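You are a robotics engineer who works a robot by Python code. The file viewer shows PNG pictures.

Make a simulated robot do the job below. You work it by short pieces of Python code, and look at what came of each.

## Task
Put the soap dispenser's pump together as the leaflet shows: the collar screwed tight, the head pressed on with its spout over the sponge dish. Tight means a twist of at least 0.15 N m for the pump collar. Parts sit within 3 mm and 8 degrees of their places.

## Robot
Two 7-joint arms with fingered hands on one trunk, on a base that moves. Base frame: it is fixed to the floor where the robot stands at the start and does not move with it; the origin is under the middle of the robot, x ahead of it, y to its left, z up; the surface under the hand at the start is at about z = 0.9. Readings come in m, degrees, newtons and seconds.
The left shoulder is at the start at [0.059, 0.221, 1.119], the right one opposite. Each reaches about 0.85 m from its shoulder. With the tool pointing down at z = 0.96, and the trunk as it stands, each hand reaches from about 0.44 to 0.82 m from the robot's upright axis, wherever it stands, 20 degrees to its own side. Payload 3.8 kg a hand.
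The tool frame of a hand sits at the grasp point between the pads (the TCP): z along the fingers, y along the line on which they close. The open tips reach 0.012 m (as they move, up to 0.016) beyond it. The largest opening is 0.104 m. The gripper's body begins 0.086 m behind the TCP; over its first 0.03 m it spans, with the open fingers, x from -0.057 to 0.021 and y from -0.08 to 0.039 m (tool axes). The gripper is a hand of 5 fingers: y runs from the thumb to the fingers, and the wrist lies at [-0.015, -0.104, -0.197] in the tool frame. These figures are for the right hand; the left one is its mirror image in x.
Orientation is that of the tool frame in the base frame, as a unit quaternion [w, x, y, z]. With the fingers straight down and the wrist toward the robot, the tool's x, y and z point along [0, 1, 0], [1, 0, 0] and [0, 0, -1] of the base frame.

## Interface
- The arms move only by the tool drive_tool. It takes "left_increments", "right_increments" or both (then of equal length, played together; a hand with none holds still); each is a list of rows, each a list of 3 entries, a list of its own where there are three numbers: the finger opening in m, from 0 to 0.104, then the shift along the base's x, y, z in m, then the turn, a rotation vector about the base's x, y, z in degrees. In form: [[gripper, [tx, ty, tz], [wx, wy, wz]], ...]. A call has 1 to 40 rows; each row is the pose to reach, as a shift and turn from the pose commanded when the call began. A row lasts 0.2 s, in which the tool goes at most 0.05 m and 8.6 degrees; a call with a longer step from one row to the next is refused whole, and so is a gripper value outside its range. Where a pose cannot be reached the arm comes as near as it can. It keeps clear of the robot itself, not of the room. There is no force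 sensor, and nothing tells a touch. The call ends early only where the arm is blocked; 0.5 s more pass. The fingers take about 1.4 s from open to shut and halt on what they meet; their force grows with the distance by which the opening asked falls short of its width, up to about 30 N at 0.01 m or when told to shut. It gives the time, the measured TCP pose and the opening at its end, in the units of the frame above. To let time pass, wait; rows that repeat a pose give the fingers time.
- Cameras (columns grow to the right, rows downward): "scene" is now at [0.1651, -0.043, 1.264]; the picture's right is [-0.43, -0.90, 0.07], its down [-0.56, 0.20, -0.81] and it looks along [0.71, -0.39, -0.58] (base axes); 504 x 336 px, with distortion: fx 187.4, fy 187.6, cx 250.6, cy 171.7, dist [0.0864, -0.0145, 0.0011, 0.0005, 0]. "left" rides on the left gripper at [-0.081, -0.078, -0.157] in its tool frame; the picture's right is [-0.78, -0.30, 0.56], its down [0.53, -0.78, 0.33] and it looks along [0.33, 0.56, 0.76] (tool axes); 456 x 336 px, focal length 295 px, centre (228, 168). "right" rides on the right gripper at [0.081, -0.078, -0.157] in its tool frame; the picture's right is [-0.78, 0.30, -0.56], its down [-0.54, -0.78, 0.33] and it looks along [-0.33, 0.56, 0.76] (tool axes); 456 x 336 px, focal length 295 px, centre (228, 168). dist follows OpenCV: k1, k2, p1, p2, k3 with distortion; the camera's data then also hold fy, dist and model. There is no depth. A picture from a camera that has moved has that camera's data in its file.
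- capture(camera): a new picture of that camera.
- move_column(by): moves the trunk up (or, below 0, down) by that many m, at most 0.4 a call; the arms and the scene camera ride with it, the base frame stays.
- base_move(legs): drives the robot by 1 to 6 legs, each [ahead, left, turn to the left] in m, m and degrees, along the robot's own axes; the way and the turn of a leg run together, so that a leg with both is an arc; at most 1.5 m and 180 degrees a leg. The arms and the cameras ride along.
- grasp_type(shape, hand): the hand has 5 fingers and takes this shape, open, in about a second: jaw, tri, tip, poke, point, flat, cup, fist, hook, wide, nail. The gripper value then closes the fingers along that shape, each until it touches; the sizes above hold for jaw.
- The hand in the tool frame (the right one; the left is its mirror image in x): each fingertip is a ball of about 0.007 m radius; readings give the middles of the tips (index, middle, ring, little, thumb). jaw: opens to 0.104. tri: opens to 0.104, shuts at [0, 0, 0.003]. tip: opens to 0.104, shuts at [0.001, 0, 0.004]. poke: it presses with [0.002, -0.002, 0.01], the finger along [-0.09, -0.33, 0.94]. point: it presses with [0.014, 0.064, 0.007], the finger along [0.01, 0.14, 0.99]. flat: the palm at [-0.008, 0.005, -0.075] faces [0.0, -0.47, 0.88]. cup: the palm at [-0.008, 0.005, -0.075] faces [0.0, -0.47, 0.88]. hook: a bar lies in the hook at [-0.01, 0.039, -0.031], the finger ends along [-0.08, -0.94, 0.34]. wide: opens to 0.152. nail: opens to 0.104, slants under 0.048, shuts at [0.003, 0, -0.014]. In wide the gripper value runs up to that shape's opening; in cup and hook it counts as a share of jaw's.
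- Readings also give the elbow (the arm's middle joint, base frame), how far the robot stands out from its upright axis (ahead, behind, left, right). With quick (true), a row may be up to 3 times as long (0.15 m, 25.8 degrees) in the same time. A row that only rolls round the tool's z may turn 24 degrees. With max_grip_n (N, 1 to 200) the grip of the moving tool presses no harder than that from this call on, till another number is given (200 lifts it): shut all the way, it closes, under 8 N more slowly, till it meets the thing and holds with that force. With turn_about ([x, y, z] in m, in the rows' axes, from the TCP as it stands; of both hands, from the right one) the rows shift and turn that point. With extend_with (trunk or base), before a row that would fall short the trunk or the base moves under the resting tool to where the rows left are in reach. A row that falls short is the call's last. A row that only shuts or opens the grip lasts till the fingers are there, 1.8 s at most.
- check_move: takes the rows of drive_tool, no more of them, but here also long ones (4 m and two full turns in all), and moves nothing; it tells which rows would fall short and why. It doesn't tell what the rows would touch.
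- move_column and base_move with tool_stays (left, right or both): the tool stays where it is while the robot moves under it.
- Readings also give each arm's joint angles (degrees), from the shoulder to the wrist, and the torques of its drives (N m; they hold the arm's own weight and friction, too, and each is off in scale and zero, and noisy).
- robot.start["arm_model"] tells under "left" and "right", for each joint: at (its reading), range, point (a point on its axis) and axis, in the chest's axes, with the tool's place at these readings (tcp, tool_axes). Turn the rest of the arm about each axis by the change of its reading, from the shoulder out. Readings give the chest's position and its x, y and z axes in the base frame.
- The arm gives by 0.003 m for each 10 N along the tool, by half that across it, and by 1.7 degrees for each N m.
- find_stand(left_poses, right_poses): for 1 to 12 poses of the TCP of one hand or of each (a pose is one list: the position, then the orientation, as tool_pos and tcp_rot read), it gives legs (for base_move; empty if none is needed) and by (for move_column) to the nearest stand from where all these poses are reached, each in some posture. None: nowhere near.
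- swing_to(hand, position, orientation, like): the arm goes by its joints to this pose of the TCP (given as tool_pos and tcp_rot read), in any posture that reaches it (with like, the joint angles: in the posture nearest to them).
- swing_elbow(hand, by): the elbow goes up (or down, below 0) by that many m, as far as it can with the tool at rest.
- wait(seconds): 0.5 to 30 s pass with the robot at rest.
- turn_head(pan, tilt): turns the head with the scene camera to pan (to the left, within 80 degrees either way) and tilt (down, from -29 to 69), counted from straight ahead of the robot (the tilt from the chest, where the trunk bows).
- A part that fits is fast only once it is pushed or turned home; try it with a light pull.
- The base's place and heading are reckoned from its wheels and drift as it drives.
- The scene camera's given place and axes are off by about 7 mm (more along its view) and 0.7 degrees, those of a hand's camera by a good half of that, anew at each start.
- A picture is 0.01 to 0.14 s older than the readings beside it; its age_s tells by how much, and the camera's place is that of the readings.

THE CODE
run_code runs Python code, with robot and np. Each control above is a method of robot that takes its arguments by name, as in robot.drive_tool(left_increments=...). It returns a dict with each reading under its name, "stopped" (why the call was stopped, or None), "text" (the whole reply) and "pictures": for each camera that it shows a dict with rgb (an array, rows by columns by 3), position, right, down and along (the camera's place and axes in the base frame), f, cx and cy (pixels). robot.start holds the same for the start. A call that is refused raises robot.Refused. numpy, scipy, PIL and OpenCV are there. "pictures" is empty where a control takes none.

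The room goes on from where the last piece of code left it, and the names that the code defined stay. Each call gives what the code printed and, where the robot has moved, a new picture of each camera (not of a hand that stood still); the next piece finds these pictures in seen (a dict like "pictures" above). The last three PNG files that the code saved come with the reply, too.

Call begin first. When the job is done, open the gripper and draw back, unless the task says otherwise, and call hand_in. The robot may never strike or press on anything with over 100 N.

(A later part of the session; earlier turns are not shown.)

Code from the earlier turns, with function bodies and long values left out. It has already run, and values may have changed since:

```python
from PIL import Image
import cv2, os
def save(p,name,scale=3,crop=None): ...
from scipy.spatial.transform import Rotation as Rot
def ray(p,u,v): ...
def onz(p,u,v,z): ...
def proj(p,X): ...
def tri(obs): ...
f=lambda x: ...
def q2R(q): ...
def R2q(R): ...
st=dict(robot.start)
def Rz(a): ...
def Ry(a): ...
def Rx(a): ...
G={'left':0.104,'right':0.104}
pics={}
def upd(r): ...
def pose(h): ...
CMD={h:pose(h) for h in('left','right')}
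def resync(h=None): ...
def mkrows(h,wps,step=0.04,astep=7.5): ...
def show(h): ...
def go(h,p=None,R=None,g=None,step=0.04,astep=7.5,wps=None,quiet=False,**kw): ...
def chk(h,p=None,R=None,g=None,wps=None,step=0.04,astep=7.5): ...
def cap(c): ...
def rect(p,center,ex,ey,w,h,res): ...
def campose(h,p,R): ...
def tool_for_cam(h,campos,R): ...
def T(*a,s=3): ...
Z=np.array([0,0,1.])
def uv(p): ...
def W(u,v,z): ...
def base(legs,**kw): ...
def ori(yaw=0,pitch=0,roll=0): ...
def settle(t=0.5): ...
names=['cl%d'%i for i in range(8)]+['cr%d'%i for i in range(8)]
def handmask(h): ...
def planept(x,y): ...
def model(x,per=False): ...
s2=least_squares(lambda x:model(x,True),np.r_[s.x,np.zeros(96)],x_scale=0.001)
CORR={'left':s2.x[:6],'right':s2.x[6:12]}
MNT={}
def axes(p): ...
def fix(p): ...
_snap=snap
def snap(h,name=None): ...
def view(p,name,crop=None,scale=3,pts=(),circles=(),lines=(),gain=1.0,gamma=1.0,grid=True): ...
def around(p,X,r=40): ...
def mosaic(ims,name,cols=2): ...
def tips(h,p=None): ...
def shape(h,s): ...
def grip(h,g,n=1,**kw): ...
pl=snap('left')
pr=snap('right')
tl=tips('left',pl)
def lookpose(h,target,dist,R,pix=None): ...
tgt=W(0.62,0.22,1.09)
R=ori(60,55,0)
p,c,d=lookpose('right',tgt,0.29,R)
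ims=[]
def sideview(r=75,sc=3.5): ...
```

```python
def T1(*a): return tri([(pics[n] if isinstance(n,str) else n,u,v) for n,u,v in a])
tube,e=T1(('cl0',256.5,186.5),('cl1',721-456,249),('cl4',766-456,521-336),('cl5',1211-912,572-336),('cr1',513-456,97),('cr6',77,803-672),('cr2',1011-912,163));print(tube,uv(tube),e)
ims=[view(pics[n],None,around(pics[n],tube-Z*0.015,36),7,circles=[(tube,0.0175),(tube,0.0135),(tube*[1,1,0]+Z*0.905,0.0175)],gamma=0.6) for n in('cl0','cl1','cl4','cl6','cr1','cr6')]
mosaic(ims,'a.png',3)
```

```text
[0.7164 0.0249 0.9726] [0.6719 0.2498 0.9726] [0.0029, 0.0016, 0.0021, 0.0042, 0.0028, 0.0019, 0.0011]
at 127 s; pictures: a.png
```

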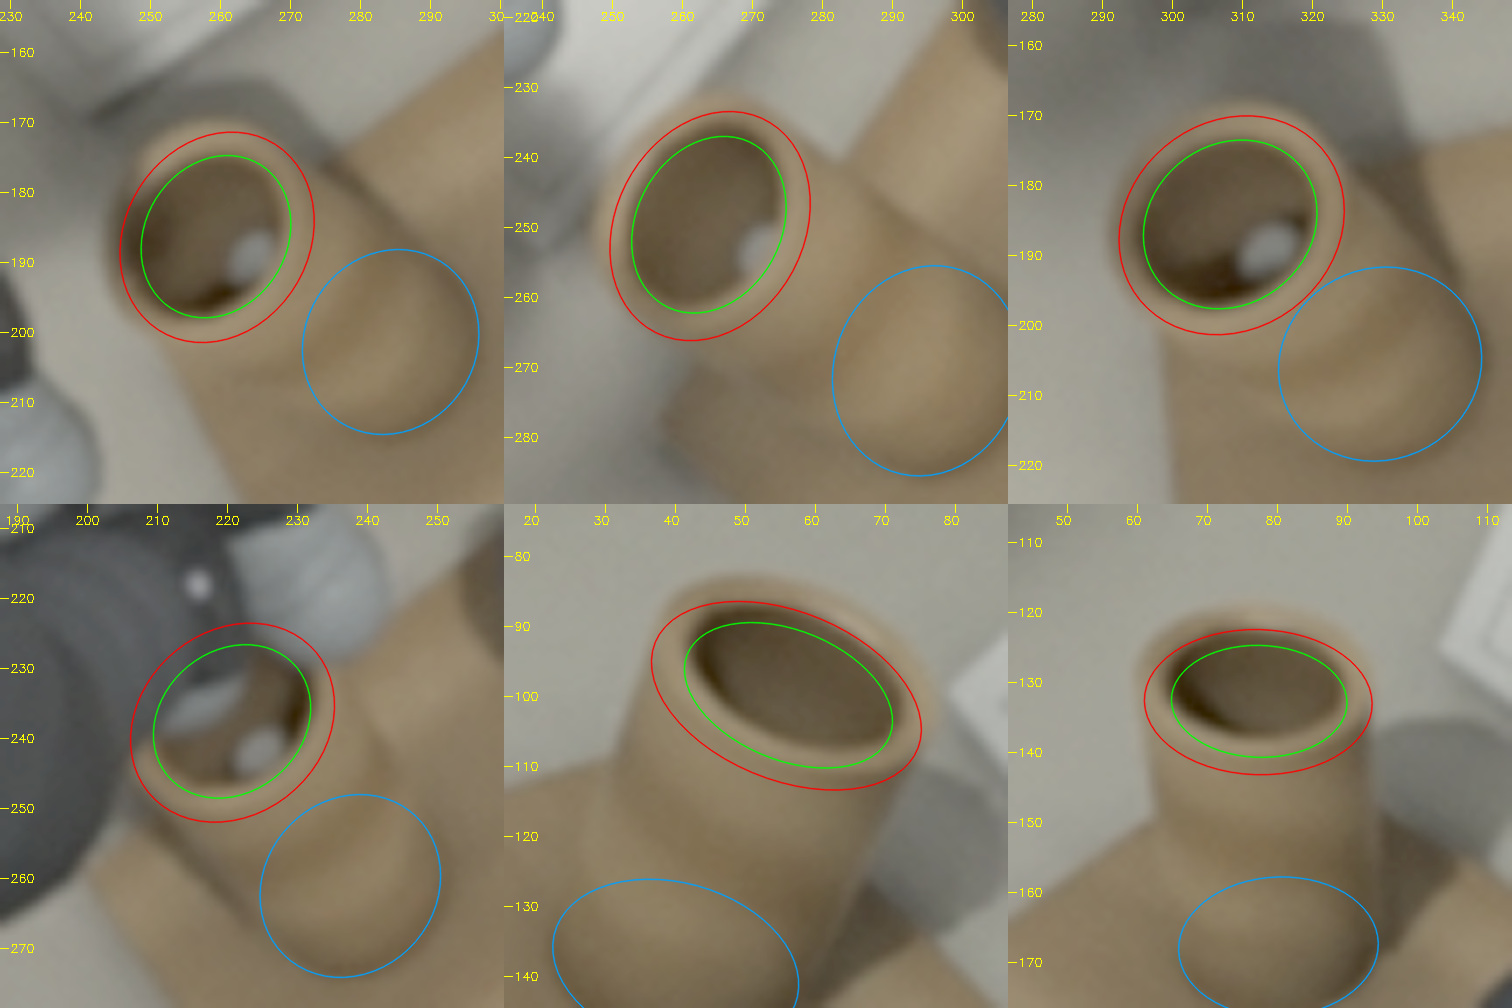

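```python
from scipy.ndimage import map_coordinates, gaussian_filter
from scipy.optimize import minimize
def gray(p):
    if 'g' not in p: p['g']=gaussian_filter(np.log(p['rgb'].astype(float).mean(2)+15),0.6)
    return p['g']
def fitcircle(ps,c,r,sign=1,free='xyzr',dr=0.0008,arc=None):
    # sign=+1: brighter outside
    t=np.linspace(0,2*np.pi,72,endpoint=False);D=np.c_[np.cos(t),np.sin(t),0*t]
    x0=np.r_[c,r];idx=['xyzr'.index(k) for k in free]
    def cost(d):
        x=x0.copy();x[idx]+=d/1000;s=0
        for p in ps:
            g=gray(p);a=proj(p,x[:3]+D*(x[3]+dr));b=proj(p,x[:3]+D*(x[3]-dr))
            v=map_coordinates(g,a.T[::-1],order=1,mode='nearest')-map_coordinates(g,b.T[::-1],order=1,mode='nearest')
            v=abs(v) if sign==0 else sign*v
            s+=np.tanh(v/0.3).mean()
        return -s/len(ps)
    best=None
    for k in range(4):
        d0=np.random.randn(len(idx))*(0.8 if k else 0)
        o=minimize(cost,d0,method='Nelder-Mead',options=dict(initial_simplex=np.vstack([d0,d0+np.eye(len(idx))*1.0]),xatol=0.02,fatol=1e-5))
        if best is None or o.fun<best.fun: best=o
    x=x0.copy();x[idx]+=best.x/1000;return x[:3],x[3],round(-best.fun,3)
tube,e=T1(('cl0',257.5,185.5),('cl1',263,248.3),('cl4',307.6,184.7),('cr1',57.2,97.2),('cr6',76.7,130));print(tube,e)
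tube,rt,q=fitcircle([pics[n] for n in('cl0','cl1','cl4','cr1','cr6','cr2')],tube,0.0135);print('tube',tube,uv(tube),rt,q)
stem,e=T1(('cl0',264.6,189.3),('cl1',272,253.5),('cl4',313.5,189.2),('cl6',224.5,241.8));print(stem,e)
stem,rs,q=fitcircle([pics[n] for n in('cl0','cl4','cl6')],stem,0.0045,-1);print('stem',stem,uv(stem),rs,q)
col,e=T1(('cl0',324,159),('cl4',849-456,521-336),('cl3',372,597-336),('cr0',43,110),('cr1',550-456,171));print(col,e)
col,rc,q=fitcircle([pics[n] for n in('cl0','cl4','cl3','cl1','cl5','cr0','cr1','cr6')],col,0.005,1);print('collar hole',col,uv(col),rc,q)
ims=[view(pics[n],None,around(pics[n],tube-Z*0.015,36),7,circles=[(tube,0.0178),(tube,rt),(tube*[1,1,0]+Z*0.905,0.0178),(stem,rs)],gamma=0.6) for n in('cl0','cl4','cr1')]
ims+=[view(pics[n],None,around(pics[n],col-Z*0.015,36),7,circles=[(col,0.021),(col,rc),(col*[1,1,0]+Z*0.905,0.021)],gamma=0.6) for n in('cl0','cl3','cr2')]
mosaic(ims,'a.png',3)
```

```text
[0.7146 0.0246 0.9777] [0.0006, 0.001, 0.0008, 0.0001, 0.0006]
tube [0.7146 0.0245 0.9775] [0.6703 0.2488 0.9775] 0.013392711834848366 0.704
[0.7168 0.0242 0.9581] [0.0008, 0.0013, 0.0003, 0.0005]
stem [0.7161 0.0241 0.961 ] [0.6719 0.2489 0.961 ] 0.0035727430961942338 0.559
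[ 0.6971 -0.0458  0.9376] [0.0012, 0.0012, 0.0007, 0.0009, 0.0004]
collar hole [ 0.6962 -0.0463  0.9389] [0.6753 0.1758 0.9389] 0.004926791238441356 0.783
at 127 s; pictures: a.png
```

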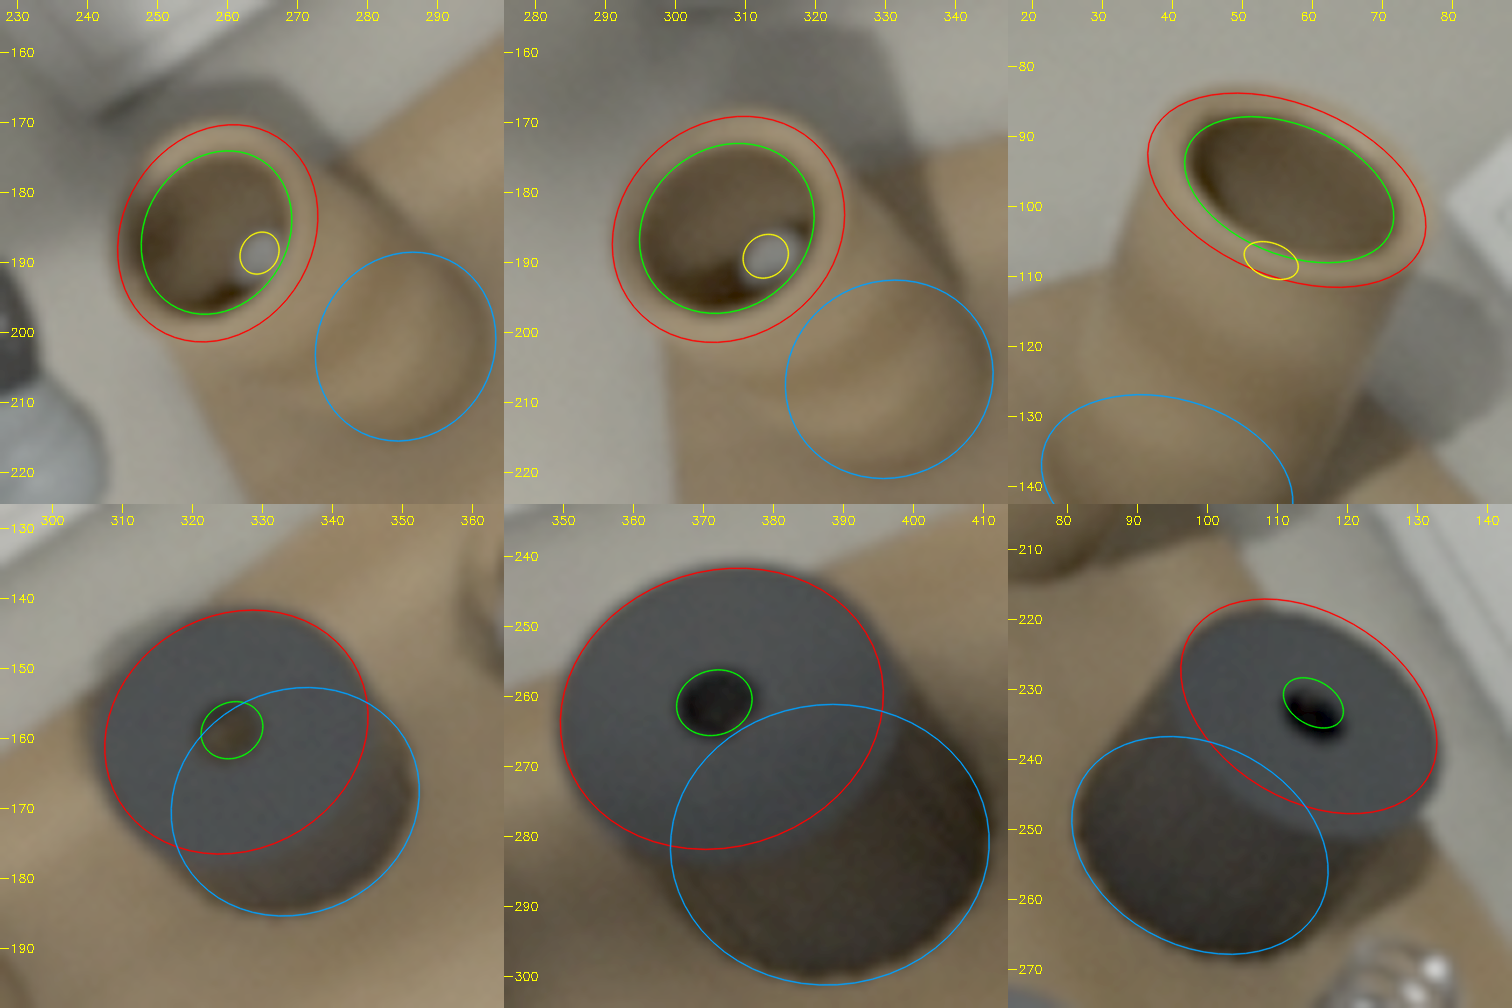

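```python
def est(h):
    p=snap(h);return p['tp'],p['tR'],p
def fine(h,p=None,R=None,g=None,tol=0.0009,n=2,step=0.03,astep=7.5,t=0.6,**kw):
    p=CMD[h][0] if p is None else np.array(p,float);R=CMD[h][1] if R is None else R
    r=go(h,p,R,g,step=step,astep=astep,quiet=True,**kw)
    if r.get('stopped'): return None
    for i in range(n+1):
        settle(t);tp,tR,pic=est(h);e=p-tp;er=Rot.from_matrix(R@tR.T).as_rotvec()
        if (np.linalg.norm(e)<tol and np.degrees(np.linalg.norm(er))<0.5) or i==n: break
        if np.linalg.norm(e)>0.012: print('large error, not corrected');break
        k=0.8
        CMD[h]=(p-k*e,Rot.from_rotvec(-k*er).as_matrix()@R);go(h,p,R,quiet=True)
    print(h,'t',st['time_s'],'at',uv(tp),'err',(uv(-e)*1000).round(1),np.degrees(-er).round(1),'grip',st[h+'_grip_width'],'q',st[h+'_joint angles'])
    return pic
shape('left','tip');grip('left',0.06)
R=ori(55,45,0);p,c,d=lookpose('right',tube-Z*0.01,0.31,R,(140,170));print(uv(p),uv(c),chk('right',p,R))
go('right',p,R)
fine('left',tube+Z*0.04,ori(0,0,0))
pl=snap('left');pr=snap('right');tl=tips('left',pl)
view(pr,'b.png',None,3,circles=[(t,0.007,'v') for t in tl]+[(tube,0.018)],gamma=0.7)
```

```text
tip 0.1 [[-0.0009, 0.0552, 0.004], [0.009, -0.0052, -0.0436], [0.025, -0.0073, -0.0552], [0.0364, -0.0077, -0.0608], [0.0001, -0.0587, 0.0013]]
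left grip 0.0604 [[-0.0005, 0.0364, 0.0043], [0.0084, -0.0038, -0.0475], [0.025, -0.0073, -0.0552], [0.0367, -0.0084, -0.062], [-0.0002, -0.0379, 0.0036]] None
[0.6372 0.1167 1.0091] [0.4766 0.0275 1.0656] every row is in reach
right t 133.4 pos [ 0.6446 -0.0901  1.012 ] err mm [3.1 0.3 2.9] rot err [-0.2  0.2  0. ] grip 0.0 q [-51.3, 137.4, 50.4, 110.6, 113.5, 16.4, -8.8]
left t 136.5 at [0.6701 0.2489 1.0174] err [-0.2  0.2 -0.2] [ 0.2 -0.1 -0.2] grip 0.0612 q [104.1, 45.2, -78.6, 99.1, -114.9, 81.4, -126.9]
at 136 s; pictures: scene, right, left, b.png
```

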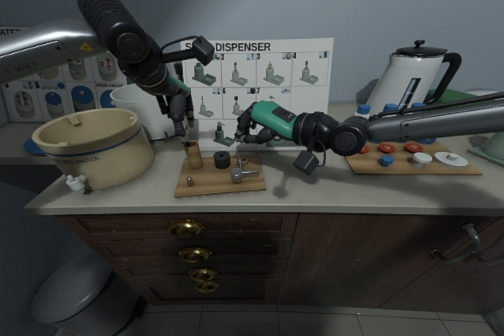

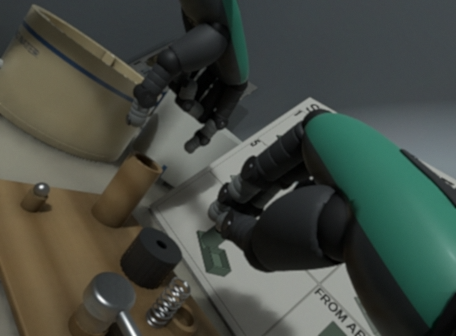

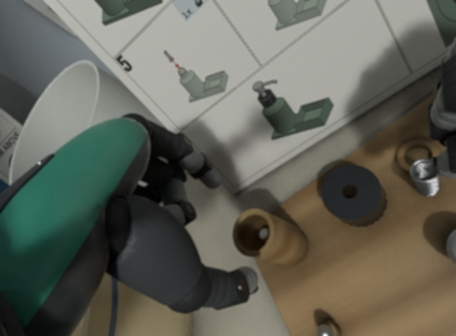

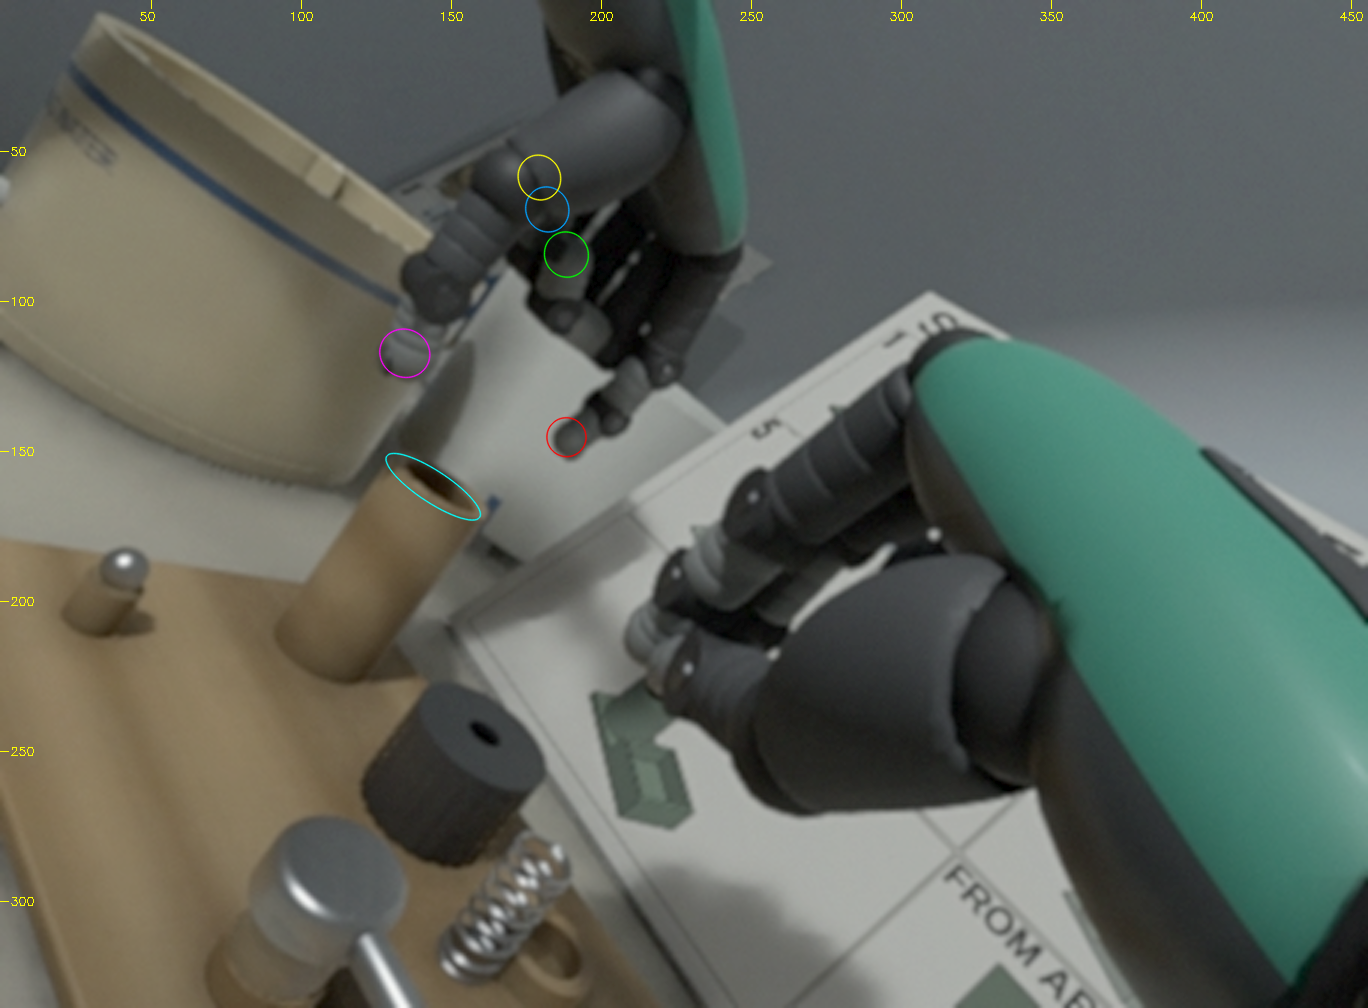

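```python
fine('left',tube-Z*0.011)
a0=snap('right')
grip('left',0.0,1,max_grip_n=8);settle();a1=snap('right');print(st['left_joint torques'],st['left_grip_width'])
go('left',CMD['left'][0]+Z*0.004);settle();a2=snap('right');show('left');print(st['left_joint torques'])
cr=(0,100,230,336)
d=np.clip(128+3*(a2['rgb'].astype(int)-a0['rgb']),0,255).astype(np.uint8);q=dict(a2);q['rgb']=d
mosaic([view(a0,None,cr,3,gamma=0.7),view(a1,None,cr,3,gamma=0.7),view(a2,None,cr,3,gamma=0.7),view(q,None,cr,3)],'a.png')
```

```text
left t 142.1 at [0.6703 0.2481 0.9666] err [-0.  -0.7  0. ] [ 0.3 -0.  -0.2] grip 0.0612 q [99.4, 46.4, -81.0, 101.2, -119.3, 77.0, -124.1]
left grip 0.0299 [[0.0009, 0.0201, 0.0039], [0.0093, -0.0035, -0.0534], [0.0254, -0.0069, -0.0608], [0.0362, -0.0071, -0.0653], [0.0001, -0.0251, 0.0028]] None
[15.22, 0.38, 8.14, 0.21, -0.41, -0.55, 0.04] 0.0298
left t 145.4 pos [0.7141 0.0241 0.9692] err mm [-0.5 -0.4 -1.3] rot err [ 0.3 -0.2 -0.2] grip 0.029 q [99.7, 46.4, -80.8, 101.2, -119.0, 77.4, -124.2]
left t 145.9 pos [0.7143 0.0242 0.9692] err mm [-0.3 -0.3 -1.3] rot err [ 0.3 -0.2 -0.2] grip 0.029 q [99.7, 46.4, -80.8, 101.2, -119.0, 77.4, -124.2]
[15.94, 0.12, 8.84, -0.12, -0.84, -0.63, -0.01]
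at 146 s; pictures: scene, left, a.png
```

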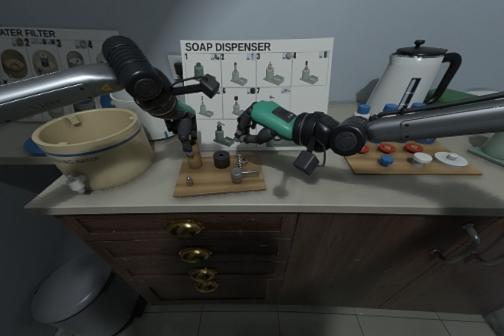

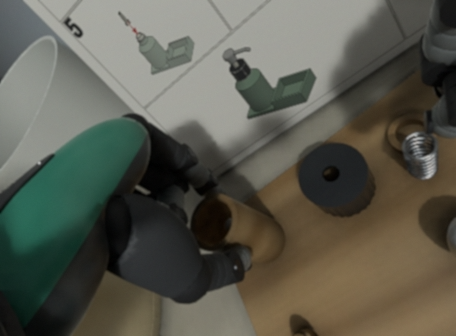

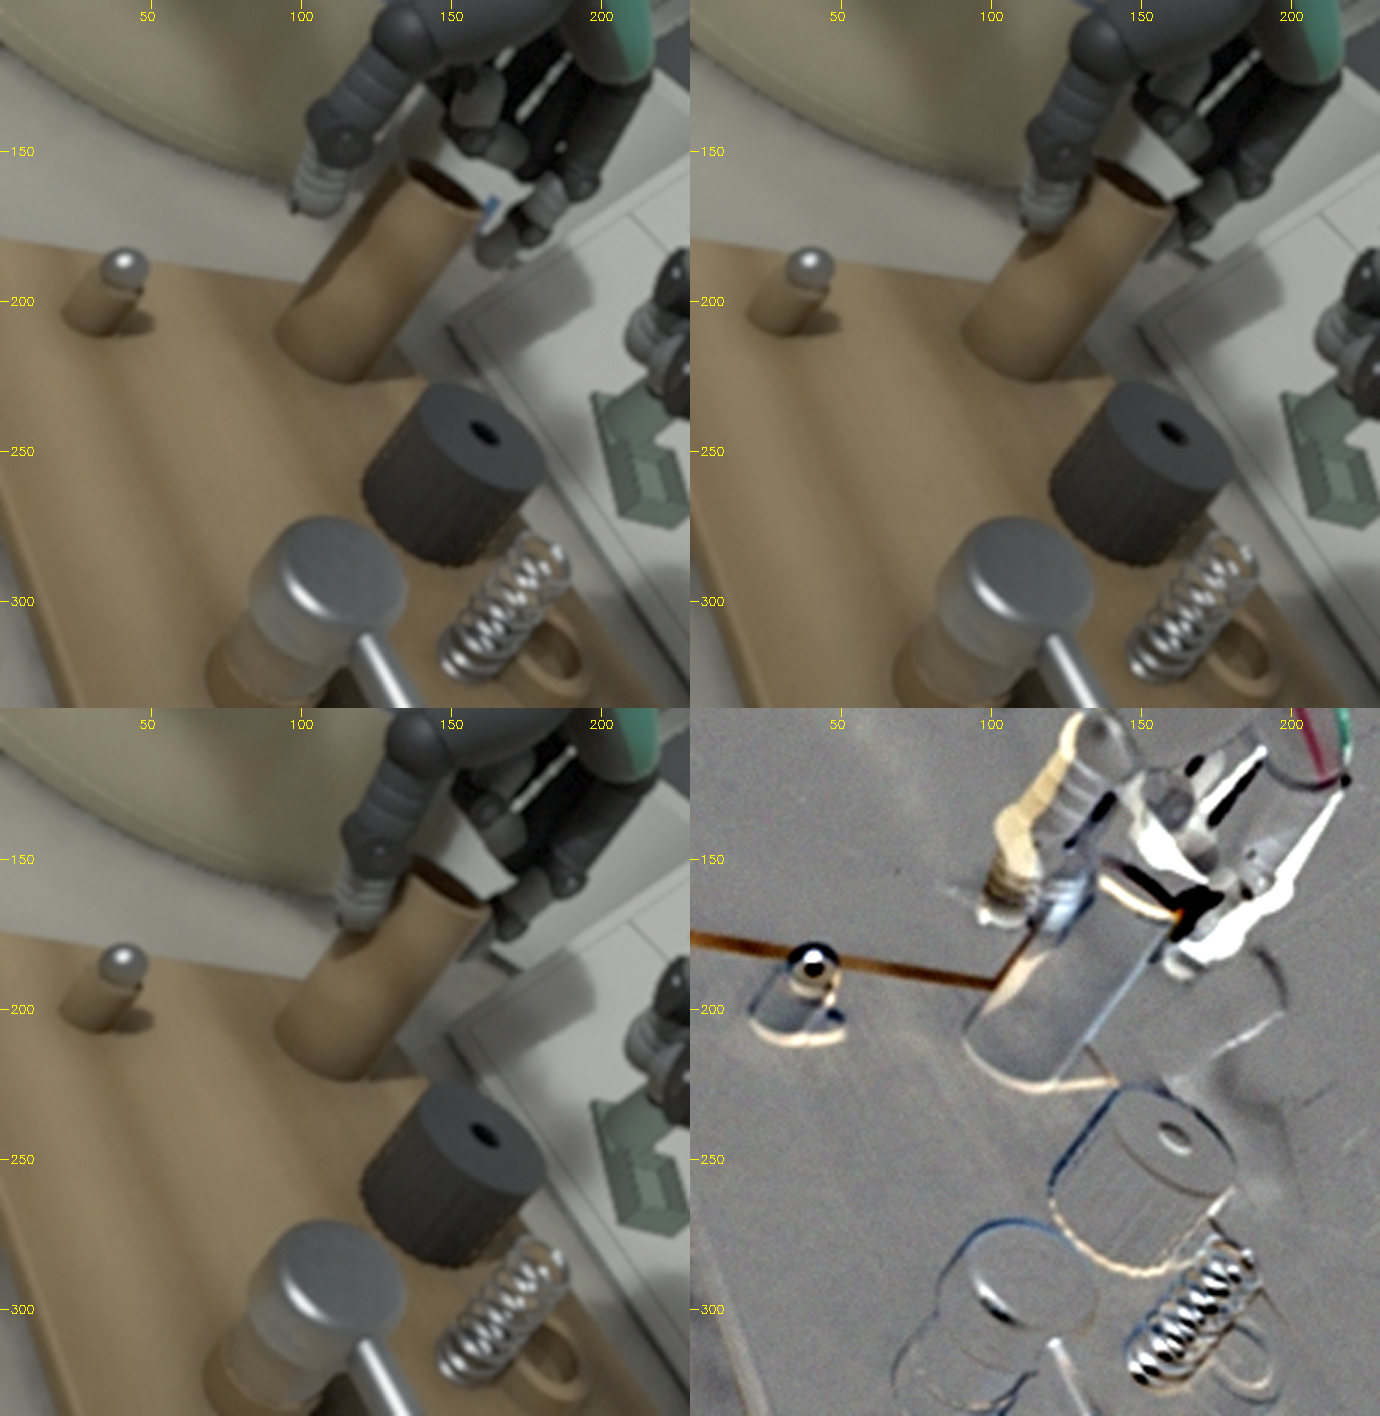

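```python
go('left',CMD['left'][0]-Z*0.004);settle()
grip('left',0.06,2)
go('left',CMD['left'][0]+Z*0.06);settle()
a3=snap('right')
d=np.clip(128+3*(a3['rgb'].astype(int)-a0['rgb']),0,255).astype(np.uint8);q=dict(a3);q['rgb']=d
mosaic([view(a3,None,cr,3,gamma=0.7),view(q,None,cr,3)],'a.png')
```

```text
left t 148.4 pos [0.7143 0.0245 0.9677] err mm [-0.3  0.   1.2] rot err [ 0.3 -0.1 -0.2] grip 0.0282 q [99.4, 46.4, -80.9, 101.1, -119.3, 77.1, -124.1]
left grip 0.0615 [[0.0002, 0.0373, 0.0039], [0.0088, -0.0038, -0.0479], [0.0248, -0.0071, -0.0564], [0.035, -0.0077, -0.0612], [0.0002, -0.0372, 0.0023]] None
left t 151.7 pos [0.7145 0.0241 1.0267] err mm [-0.1 -0.4  0.2] rot err [ 0.3  0.  -0.2] grip 0.0621 q [104.6, 44.8, -77.6, 98.4, -114.3, 82.5, -127.5]
at 152 s; pictures: scene, left, a.png
```

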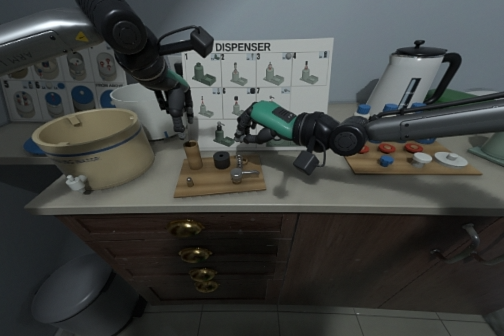

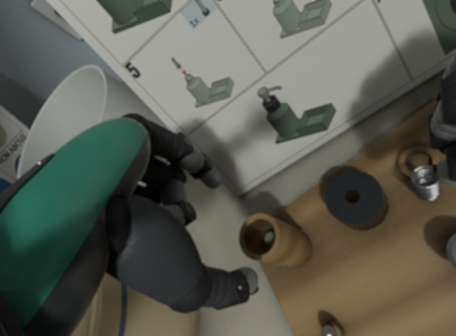

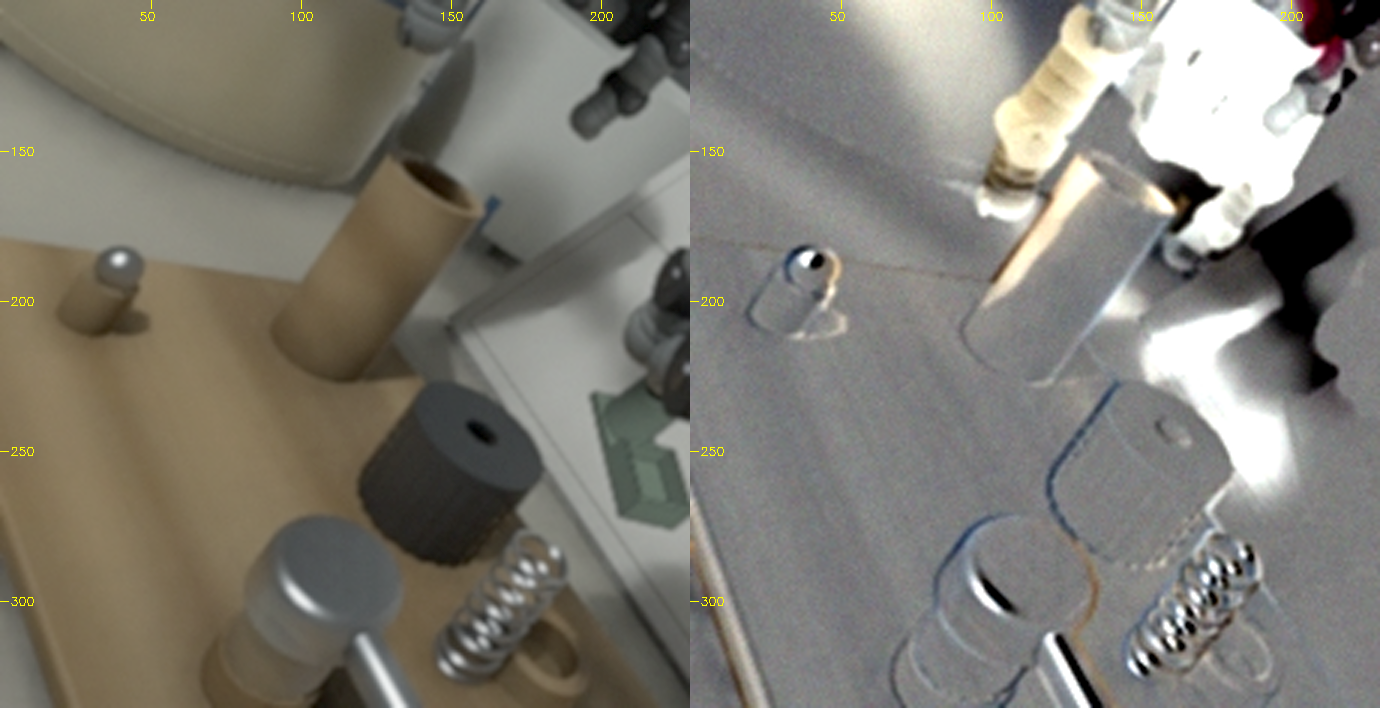

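```python
def buv():
    x,y,h=st['robot x, y, heading'];return uv([x,y,h])
b=buv();print(b)
go('right',wps=[(W(0.60,0.08,1.10),ori(50,40,0),None),(W(b[0]+0.46,b[1]-0.22,1.17),ori(10,20,0),None)])
go('left',wps=[(W(0.62,0.25,1.12),ori(0,0,0),None),(W(b[0]+0.46,b[1]+0.16,1.17),ori(-10,20,0),None)])
print(st['stands out'],uv(st['right_elbow']),uv(st['left_elbow']))
```

```text
[  0.0718   0.0944 -18.3   ]
right t 156.2 pos [ 0.5242 -0.209   1.1418] err mm [ 59.3  78.1 -28.2] rot err [ 2.2 -9.6 18.8] grip 0.0 q [17.8, 146.2, 8.8, 131.0, 150.8, -1.1, -3.2]
left t 158.0 pos [0.5843 0.073  1.17  ] err mm [-0.6 -0.5  0. ] rot err [ 0.2 -0.3  0.2] grip 0.0621 q [113.9, 64.0, -61.3, 130.2, -106.5, 85.8, -124.5]
[0.53, 0.377, 0.544, 0.454] [ 0.1259 -0.2806  1.3631] [0.2788 0.5692 1.1658]
at 158 s; pictures: scene, right, left
```

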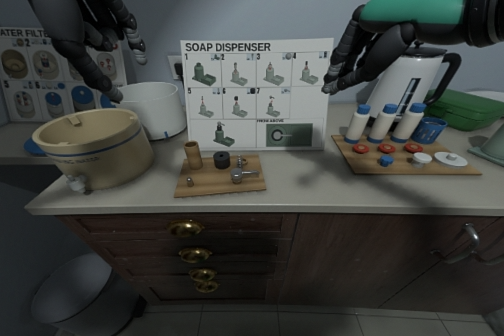

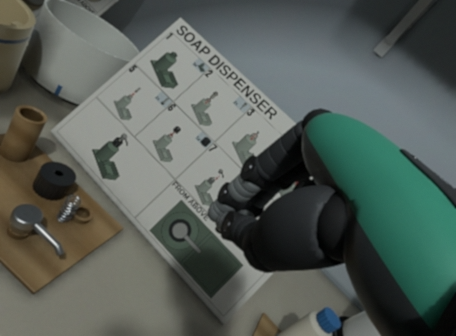

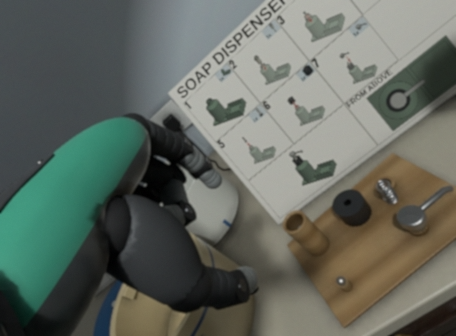

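```python
AM=robot.start['arm_model']
def fk(h,q,chest=None,full=False):
    m=AM[h];Rc=np.eye(3);t=np.zeros(3);pts=[];axs=[]
    for i in range(7):
        a=np.array(m['axis'][i]);a/=np.linalg.norm(a);p=np.array(m['point'][i])
        pts.append(Rc@p+t);axs.append(Rc@a)
        Ri=Rot.from_rotvec(a*np.radians(q[i]-m['at'][i])).as_matrix()
        t=t+Rc@(p-Ri@p);Rc=Rc@Ri
    cp,cR=chest or (np.array(st['chest position']),np.array(st['chest axes']).T)
    P_=cp+cR@(Rc@np.array(m['tcp'])+t);R_=cR@Rc@np.array(m['tool_axes']).T
    if full: return P_,R_,np.array(pts)@cR.T+cp,np.array(axs)@cR.T
    return P_,R_
for h in('left','right'):
    p,R=fk(h,st[h+'_joint angles']);print(h,p-pose(h)[0],np.degrees(Rot.from_matrix(R@pose(h)[1].T).as_rotvec()))
def ik(h,p,R,q0,chest=None,it=60,center=0.0):
    rg=np.array(AM[h]['range']);q=np.array(q0,float);mid=rg.mean(1);hw=(rg[:,1]-rg[:,0])/2
    for k in range(it):
        P_,R_,pts,axs=fk(h,q,chest,True)
        e=np.r_[p-P_,0.3*Rot.from_matrix(R@R_.T).as_rotvec()]
        J=np.vstack([np.cross(axs,P_-pts).T,0.3*axs.T])
        Jp=J.T@np.linalg.inv(J@J.T+1e-4*np.eye(6));dq=Jp@e
        if center and k<it-8: dq+=(np.eye(7)-Jp@J)@(-center*((q-mid)/hw)**5)
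        n=np.abs(dq).max()
        if n>0.4: dq*=0.4/n
        q=np.clip(q+np.degrees(dq),rg[:,0],rg[:,1])
        if not center and np.linalg.norm(e)<1e-4: break
    P_,R_,pts,axs=fk(h,q,chest,True);e=np.r_[p-P_,0.3*Rot.from_matrix(R@R_.T).as_rotvec()]
    return q,np.linalg.norm(e),np.minimum(q-rg[:,0],rg[:,1]-q).min(),pts[3]
def postures(h,p,R,chest=None,n=14):
    rg=np.array(AM[h]['range']);out=[];rs=np.random.RandomState(1)
    for i in range(n):
        q,e,m,el=ik(h,p,R,rs.uniform(rg[:,0],rg[:,1])*0.7+0.3*rg.mean(1),chest,center=0.15)
        if e<0.002 and not any(np.abs(q-o[0]).max()<12 for o in out): out.append((q,m,el))
    out.sort(key=lambda o:-o[1]);return out
_go=go
class Short(Exception): pass
def go(h,p=None,R=None,g=None,step=0.04,astep=7.5,wps=None,quiet=False,check=True,**kw):
    if check:
        t=chk(h,p,R,g,wps,step,astep)
        if 'every row' not in t: raise Short(t)
    r=_go(h,p,R,g,step,astep,wps,quiet,**kw)
    if np.linalg.norm(pose(h)[0]-CMD[h][0])>0.015: print('FAR OFF',r['text'][-400:]);resync(h)
    return r
resync('right')
ch=(np.array(st['chest position'])+Z*0.15,np.array(st['chest axes']).T)
for q,m,el in postures('right',W(b[0]+0.55,b[1]-0.15,1.08),ori(0,0,0),ch): print(q.round(),round(m),uv(el)-[b[0],b[1],0])
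print()
for q,m,el in postures('right',W(b[0]+0.55,b[1]-0.15,1.08),ori(0,0,0)): print(q.round(),round(m),uv(el)-[b[0],b[1],0])
```

```text
left [ 0.0012 -0.0001  0.0023] [-0.0477  0.1827  0.0182]
right [ 0.0009 -0.0001 -0.0001] [ 0.0627  0.0014 -0.1004]
[ 96.  53. -83. 114.  56. -76.  63.] 30 [ 0.258  -0.4346  1.2547]
[ 76.  49. -60. 114.  48. -85.  56.] 30 [ 0.2581 -0.4222  1.1929]
[ 56.  36. -36. 114.  35. -97.  43.] 18 [ 0.2542 -0.3767  1.1129]
[-42. 136.  48. 114.  71. -52.  76.] 11 [ 0.2499 -0.4048  1.3895]
[ -40.  137.   45.  114. -108.   51. -103.] 10 [ 0.249  -0.4003  1.3976]
[  43.   11.  -15.  114.   10. -107.   19.] 8 [ 0.2412 -0.2655  1.0394]
[ 40. -23.   4. 114. 157. 103. 167.] 0 [ 0.2191 -0.1053  1.0457]

[109.  48. -73. 106.  71. -90.  55.] 25 [ 0.2718 -0.4174  1.1567]
[-31. 135.  58. 106.  92. -65.  59.] 12 [ 0.2198 -0.4047  1.2766]
[ -29.  136.   56.  106.  -87.   64. -121.] 11 [ 0.217  -0.4021  1.2822]
[  79.   31.  -34.  106.   45. -112.   41.] 3 [ 0.3106 -0.3534  1.0433]
at 158 s; pictures: none, as the robot has not moved
```

```python
def column(by,**kw):
    r=upd(robot.move_column(by=by,**kw));resync();print('chest',st['chest position'],st['chest axes'][0],st['trunk travel left (down, up)'])
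def swing(h,p,R,like=None):
    kw=dict(hand=h,position=[float(x) for x in p],orientation=R2q(R))
    if like is not None: kw['like']=[float(x) for x in like]
    r=upd(robot.swing_to(**kw));settle();resync(h);print('swing err',pose(h)[0]-p);show(h)
column(0.14)
pt=W(b[0]+0.48,b[1]-0.22,1.27);Rt=ori(10,20,0)
q,e,m,el=ik('right',pt,Rt,[96,53,-83,114,56,-76,63],center=0.1);print(q,e,m,uv(el))
swing('right',pt,Rt,q)
print(st['stands out'],uv(st['right_elbow']),uv(st['left_elbow']))
```

```text
chest [0.0817, 0.0773, 1.2649] [0.948, -0.3156, -0.0407] [-0.336, 0.12]
[100.556   74.978  -69.2534 125.0202  70.5343 -69.1305  43.8184] 3.344637484343435e-16 18.979810388199255 [ 0.1926 -0.3967  1.2888]
swing err [ 0.0001  0.0005 -0.0007]
right t 166.6 pos [ 0.484  -0.2929  1.2693] err mm [0. 0. 0.] rot err [0. 0. 0.] grip 0.0 q [88.9, 73.8, -58.6, 125.6, 67.9, -70.9, 43.5]
[0.515, 0.377, 0.532, 0.567] [ 0.1971 -0.3975  1.2802] [0.2654 0.5555 1.2847]
at 167 s; pictures: scene, right, left
```

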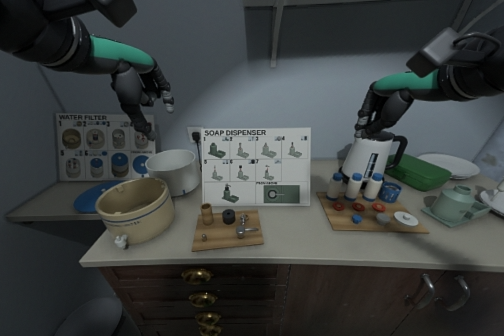

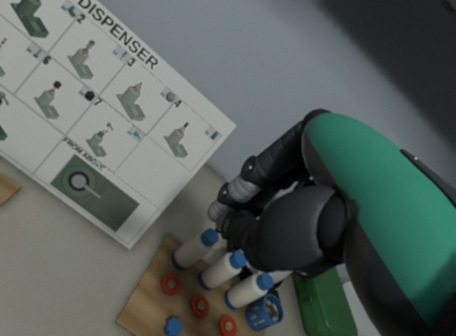

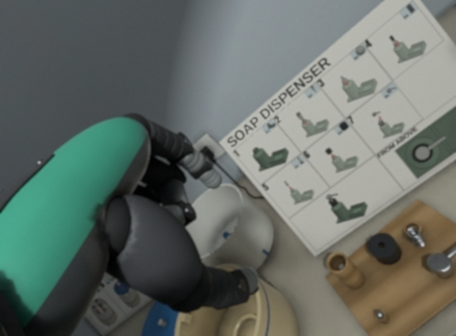

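```python
upd(robot.turn_head(pan=-78,tilt=15));w1=snap('scene','w1')
base([[0,-0.3,0]])
w2=snap('scene','w2')
mosaic([view(w1,None,None,1.5,gamma=0.6),view(w2,None,None,1.5,gamma=0.6)],'a.png')
```

```text
base [0.006, -0.2119, -18.5] [0.515, 0.377, 0.53, 0.568]
at 173 s; pictures: scene, right, left, a.png
```

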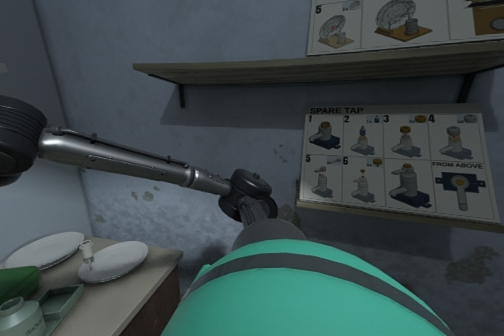

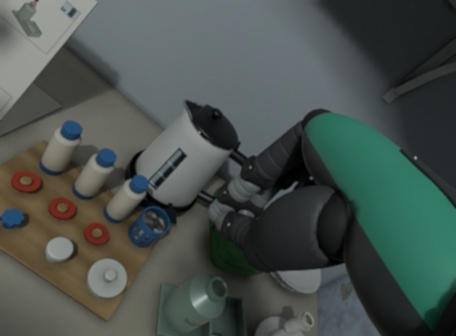

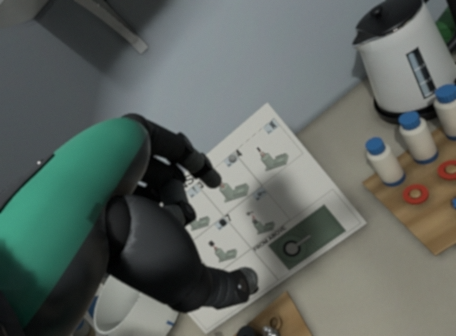

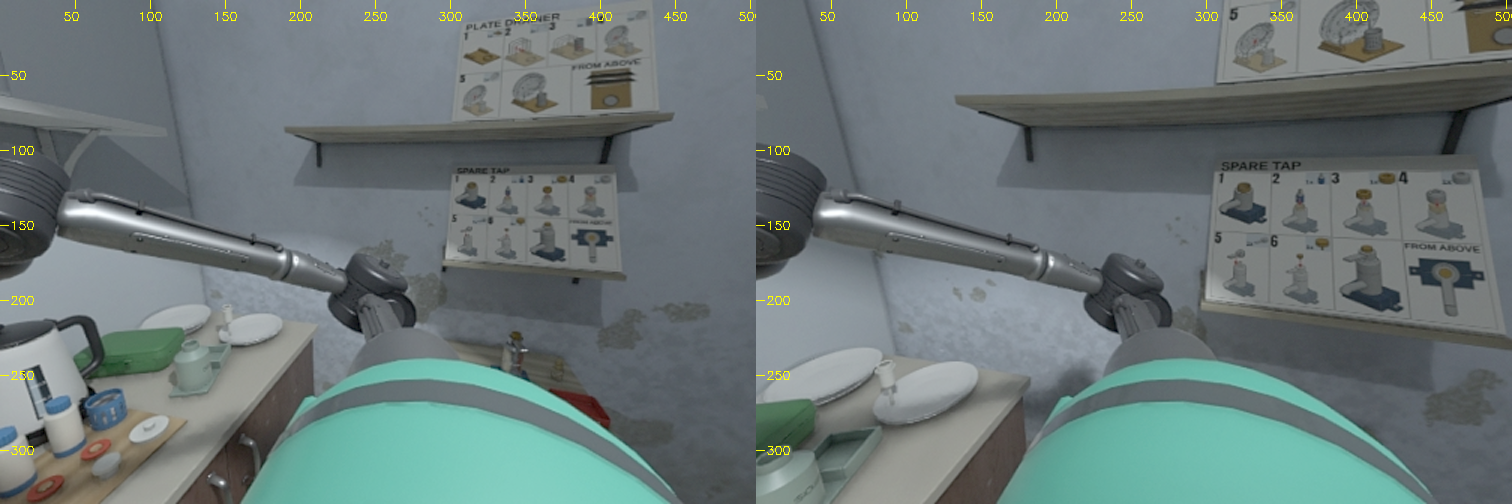

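```python
for n,a,c in(('upper shelf LF',(190,86),(133,65)),('lower shelf LF',(295,176),(297,203)),('leaf TR',(412,110),(480,103)),('leaf TL',(301,111),(305,107)),('bracket',(212,111),(182,107)),('dial',(394,159),(460,182)),('upper leaf BL',(302,80),(307,55))):
    X,e=tri([(w1,*a),(w2,*c)]);print(n,uv(X),e)
print(buv(),uv(st['right_elbow']))
view(w1,'a.png',(270,150,470,300),6,gamma=0.6)
```

```text
upper shelf LF [ 0.5597 -0.8298  1.5825] [0.0005, 0.0005]
lower shelf LF [ 0.0723 -0.8505  1.2132] [0.0015, 0.0015]
leaf TR [-0.3697 -0.9906  1.5052] [0.0001, 0.0001]
leaf TL [ 0.0713 -0.9917  1.4988] [0.0017, 0.0017]
bracket [ 0.5614 -1.0632  1.4915] [0.0006, 0.0006]
dial [-0.2883 -0.852   1.3185] [0.0009, 0.0009]
upper leaf BL [ 0.0871 -0.8709  1.6114] [0.0002, 0.0002]
[  0.0726  -0.1992 -18.5   ] [ 0.1964 -0.6966  1.2825]
at 173 s; pictures: a.png
```

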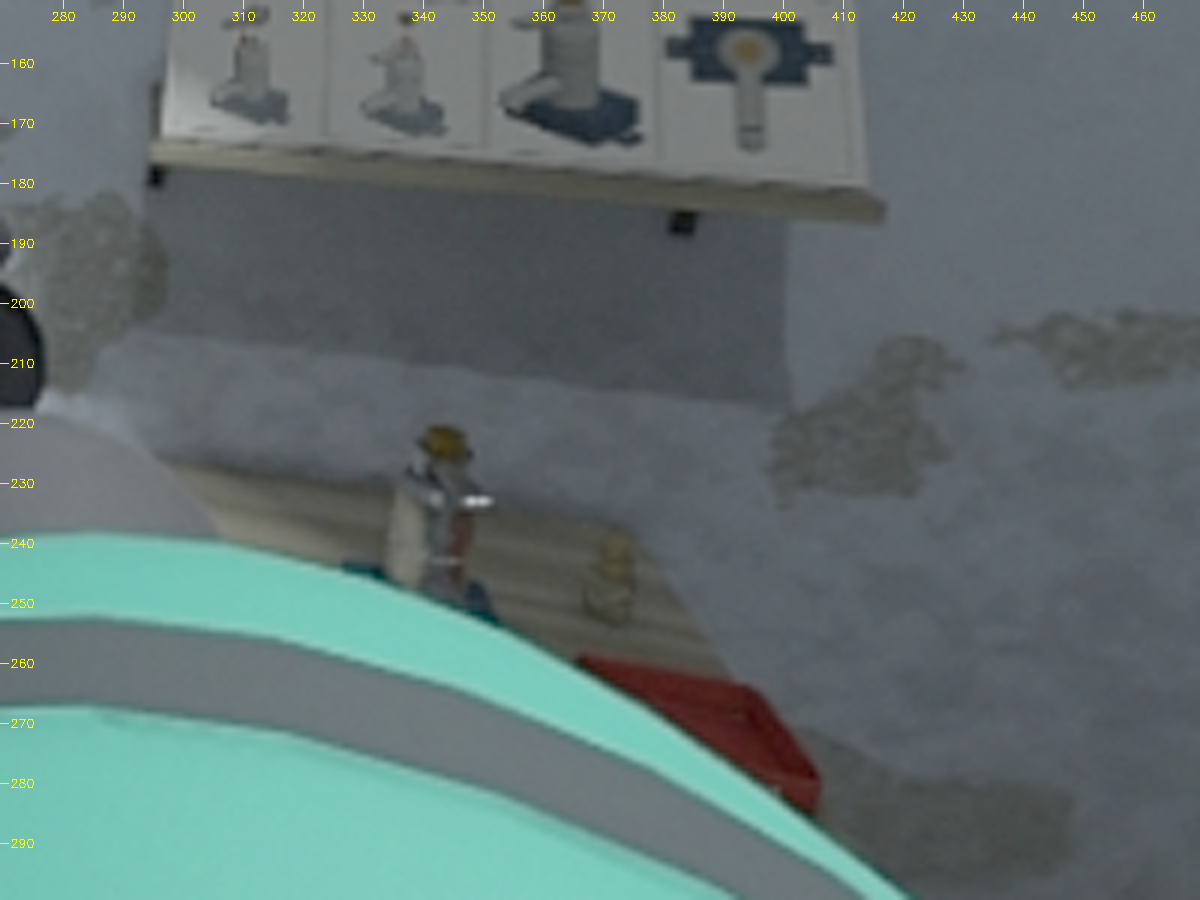

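```python
for (u_,v_,z_,yaw,pit) in((0.35,-0.60,1.2,-90,0),(0.32,-0.65,1.2,-100,10),(0.30,-0.65,1.15,-110,10),(0.35,-0.65,1.2,-80,0)):
    R=ori(yaw,pit,0);print(u_,v_,yaw,chk('right',W(u_,v_,z_),R))
    q,e,m,el=ik('right',W(u_,v_,z_),R,st['right_joint angles'],center=0.1);print('   ',q.round(),e,m,uv(el))
```

```text
0.35 -0.6 -90 right hand would fall short: row 11, 12, 13, 14 (row 11: joint 1, 6 at its end (1 is at the shoulder); short by 0.012 m and 4.0 degrees; another posture of the arm reaches the last pose; with extend_with the robot looks for a place from which the rows are in reach)
    [ 107.   89.  -75.  137.   81. -115.  125.] 0.13532036260846442 0.0 [ 0.123  -0.7158  1.2896]
0.32 -0.65 -100 right hand would fall short: row 10, 11, 12, 13, 14, 15 (row 10: joint 1, 4, 6 at its end (1 is at the shoulder); short by 0.018 m and 6.0 degrees; another posture of the arm reaches the last pose; with extend_with the robot looks for a place from which the rows are in reach)
    [  27.  129.  -13.  139.   90. -106.  131.] 2.9815338006469764e-16 4.867049639009878 [ 0.0414 -0.6562  1.4466]
0.3 -0.65 -110 right hand would fall short: row 8, 9, 10, 11, 12, 13, 14, 15, 16, 17 (row 8: joint 4 at its end (1 is at the shoulder); short by 0.021 m and 7.0 degrees; another posture of the arm reaches the last pose; with extend_with the robot looks for a place from which the rows are in reach)
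    [  18.  133.  -17.  141.   93. -100.  145.] 3.1084069295837785e-16 2.8339715137651638 [ 0.064  -0.643   1.4674]
0.35 -0.65 -80 every row is in reach
    [ 44. 122. -25. 136.  86. -98. 106.] 2.829601948340118e-16 7.536695631208659 [ 0.0139 -0.6782  1.3995]
at 176 s; pictures: scene
```

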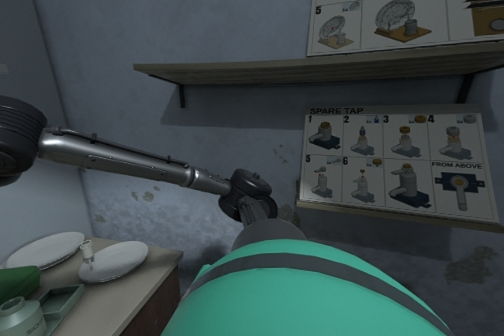

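```python
base([[0,0.28,0],[0,0,-45]])
upd(robot.turn_head(pan=-45,tilt=40));w3=snap('scene','w3')
view(w3,'a.png',None,3,gamma=0.6)
```

```text
base [0.0895, 0.0588, -62.9] [0.515, 0.376, 0.532, 0.567]
at 183 s; pictures: scene, right, left, a.png
```

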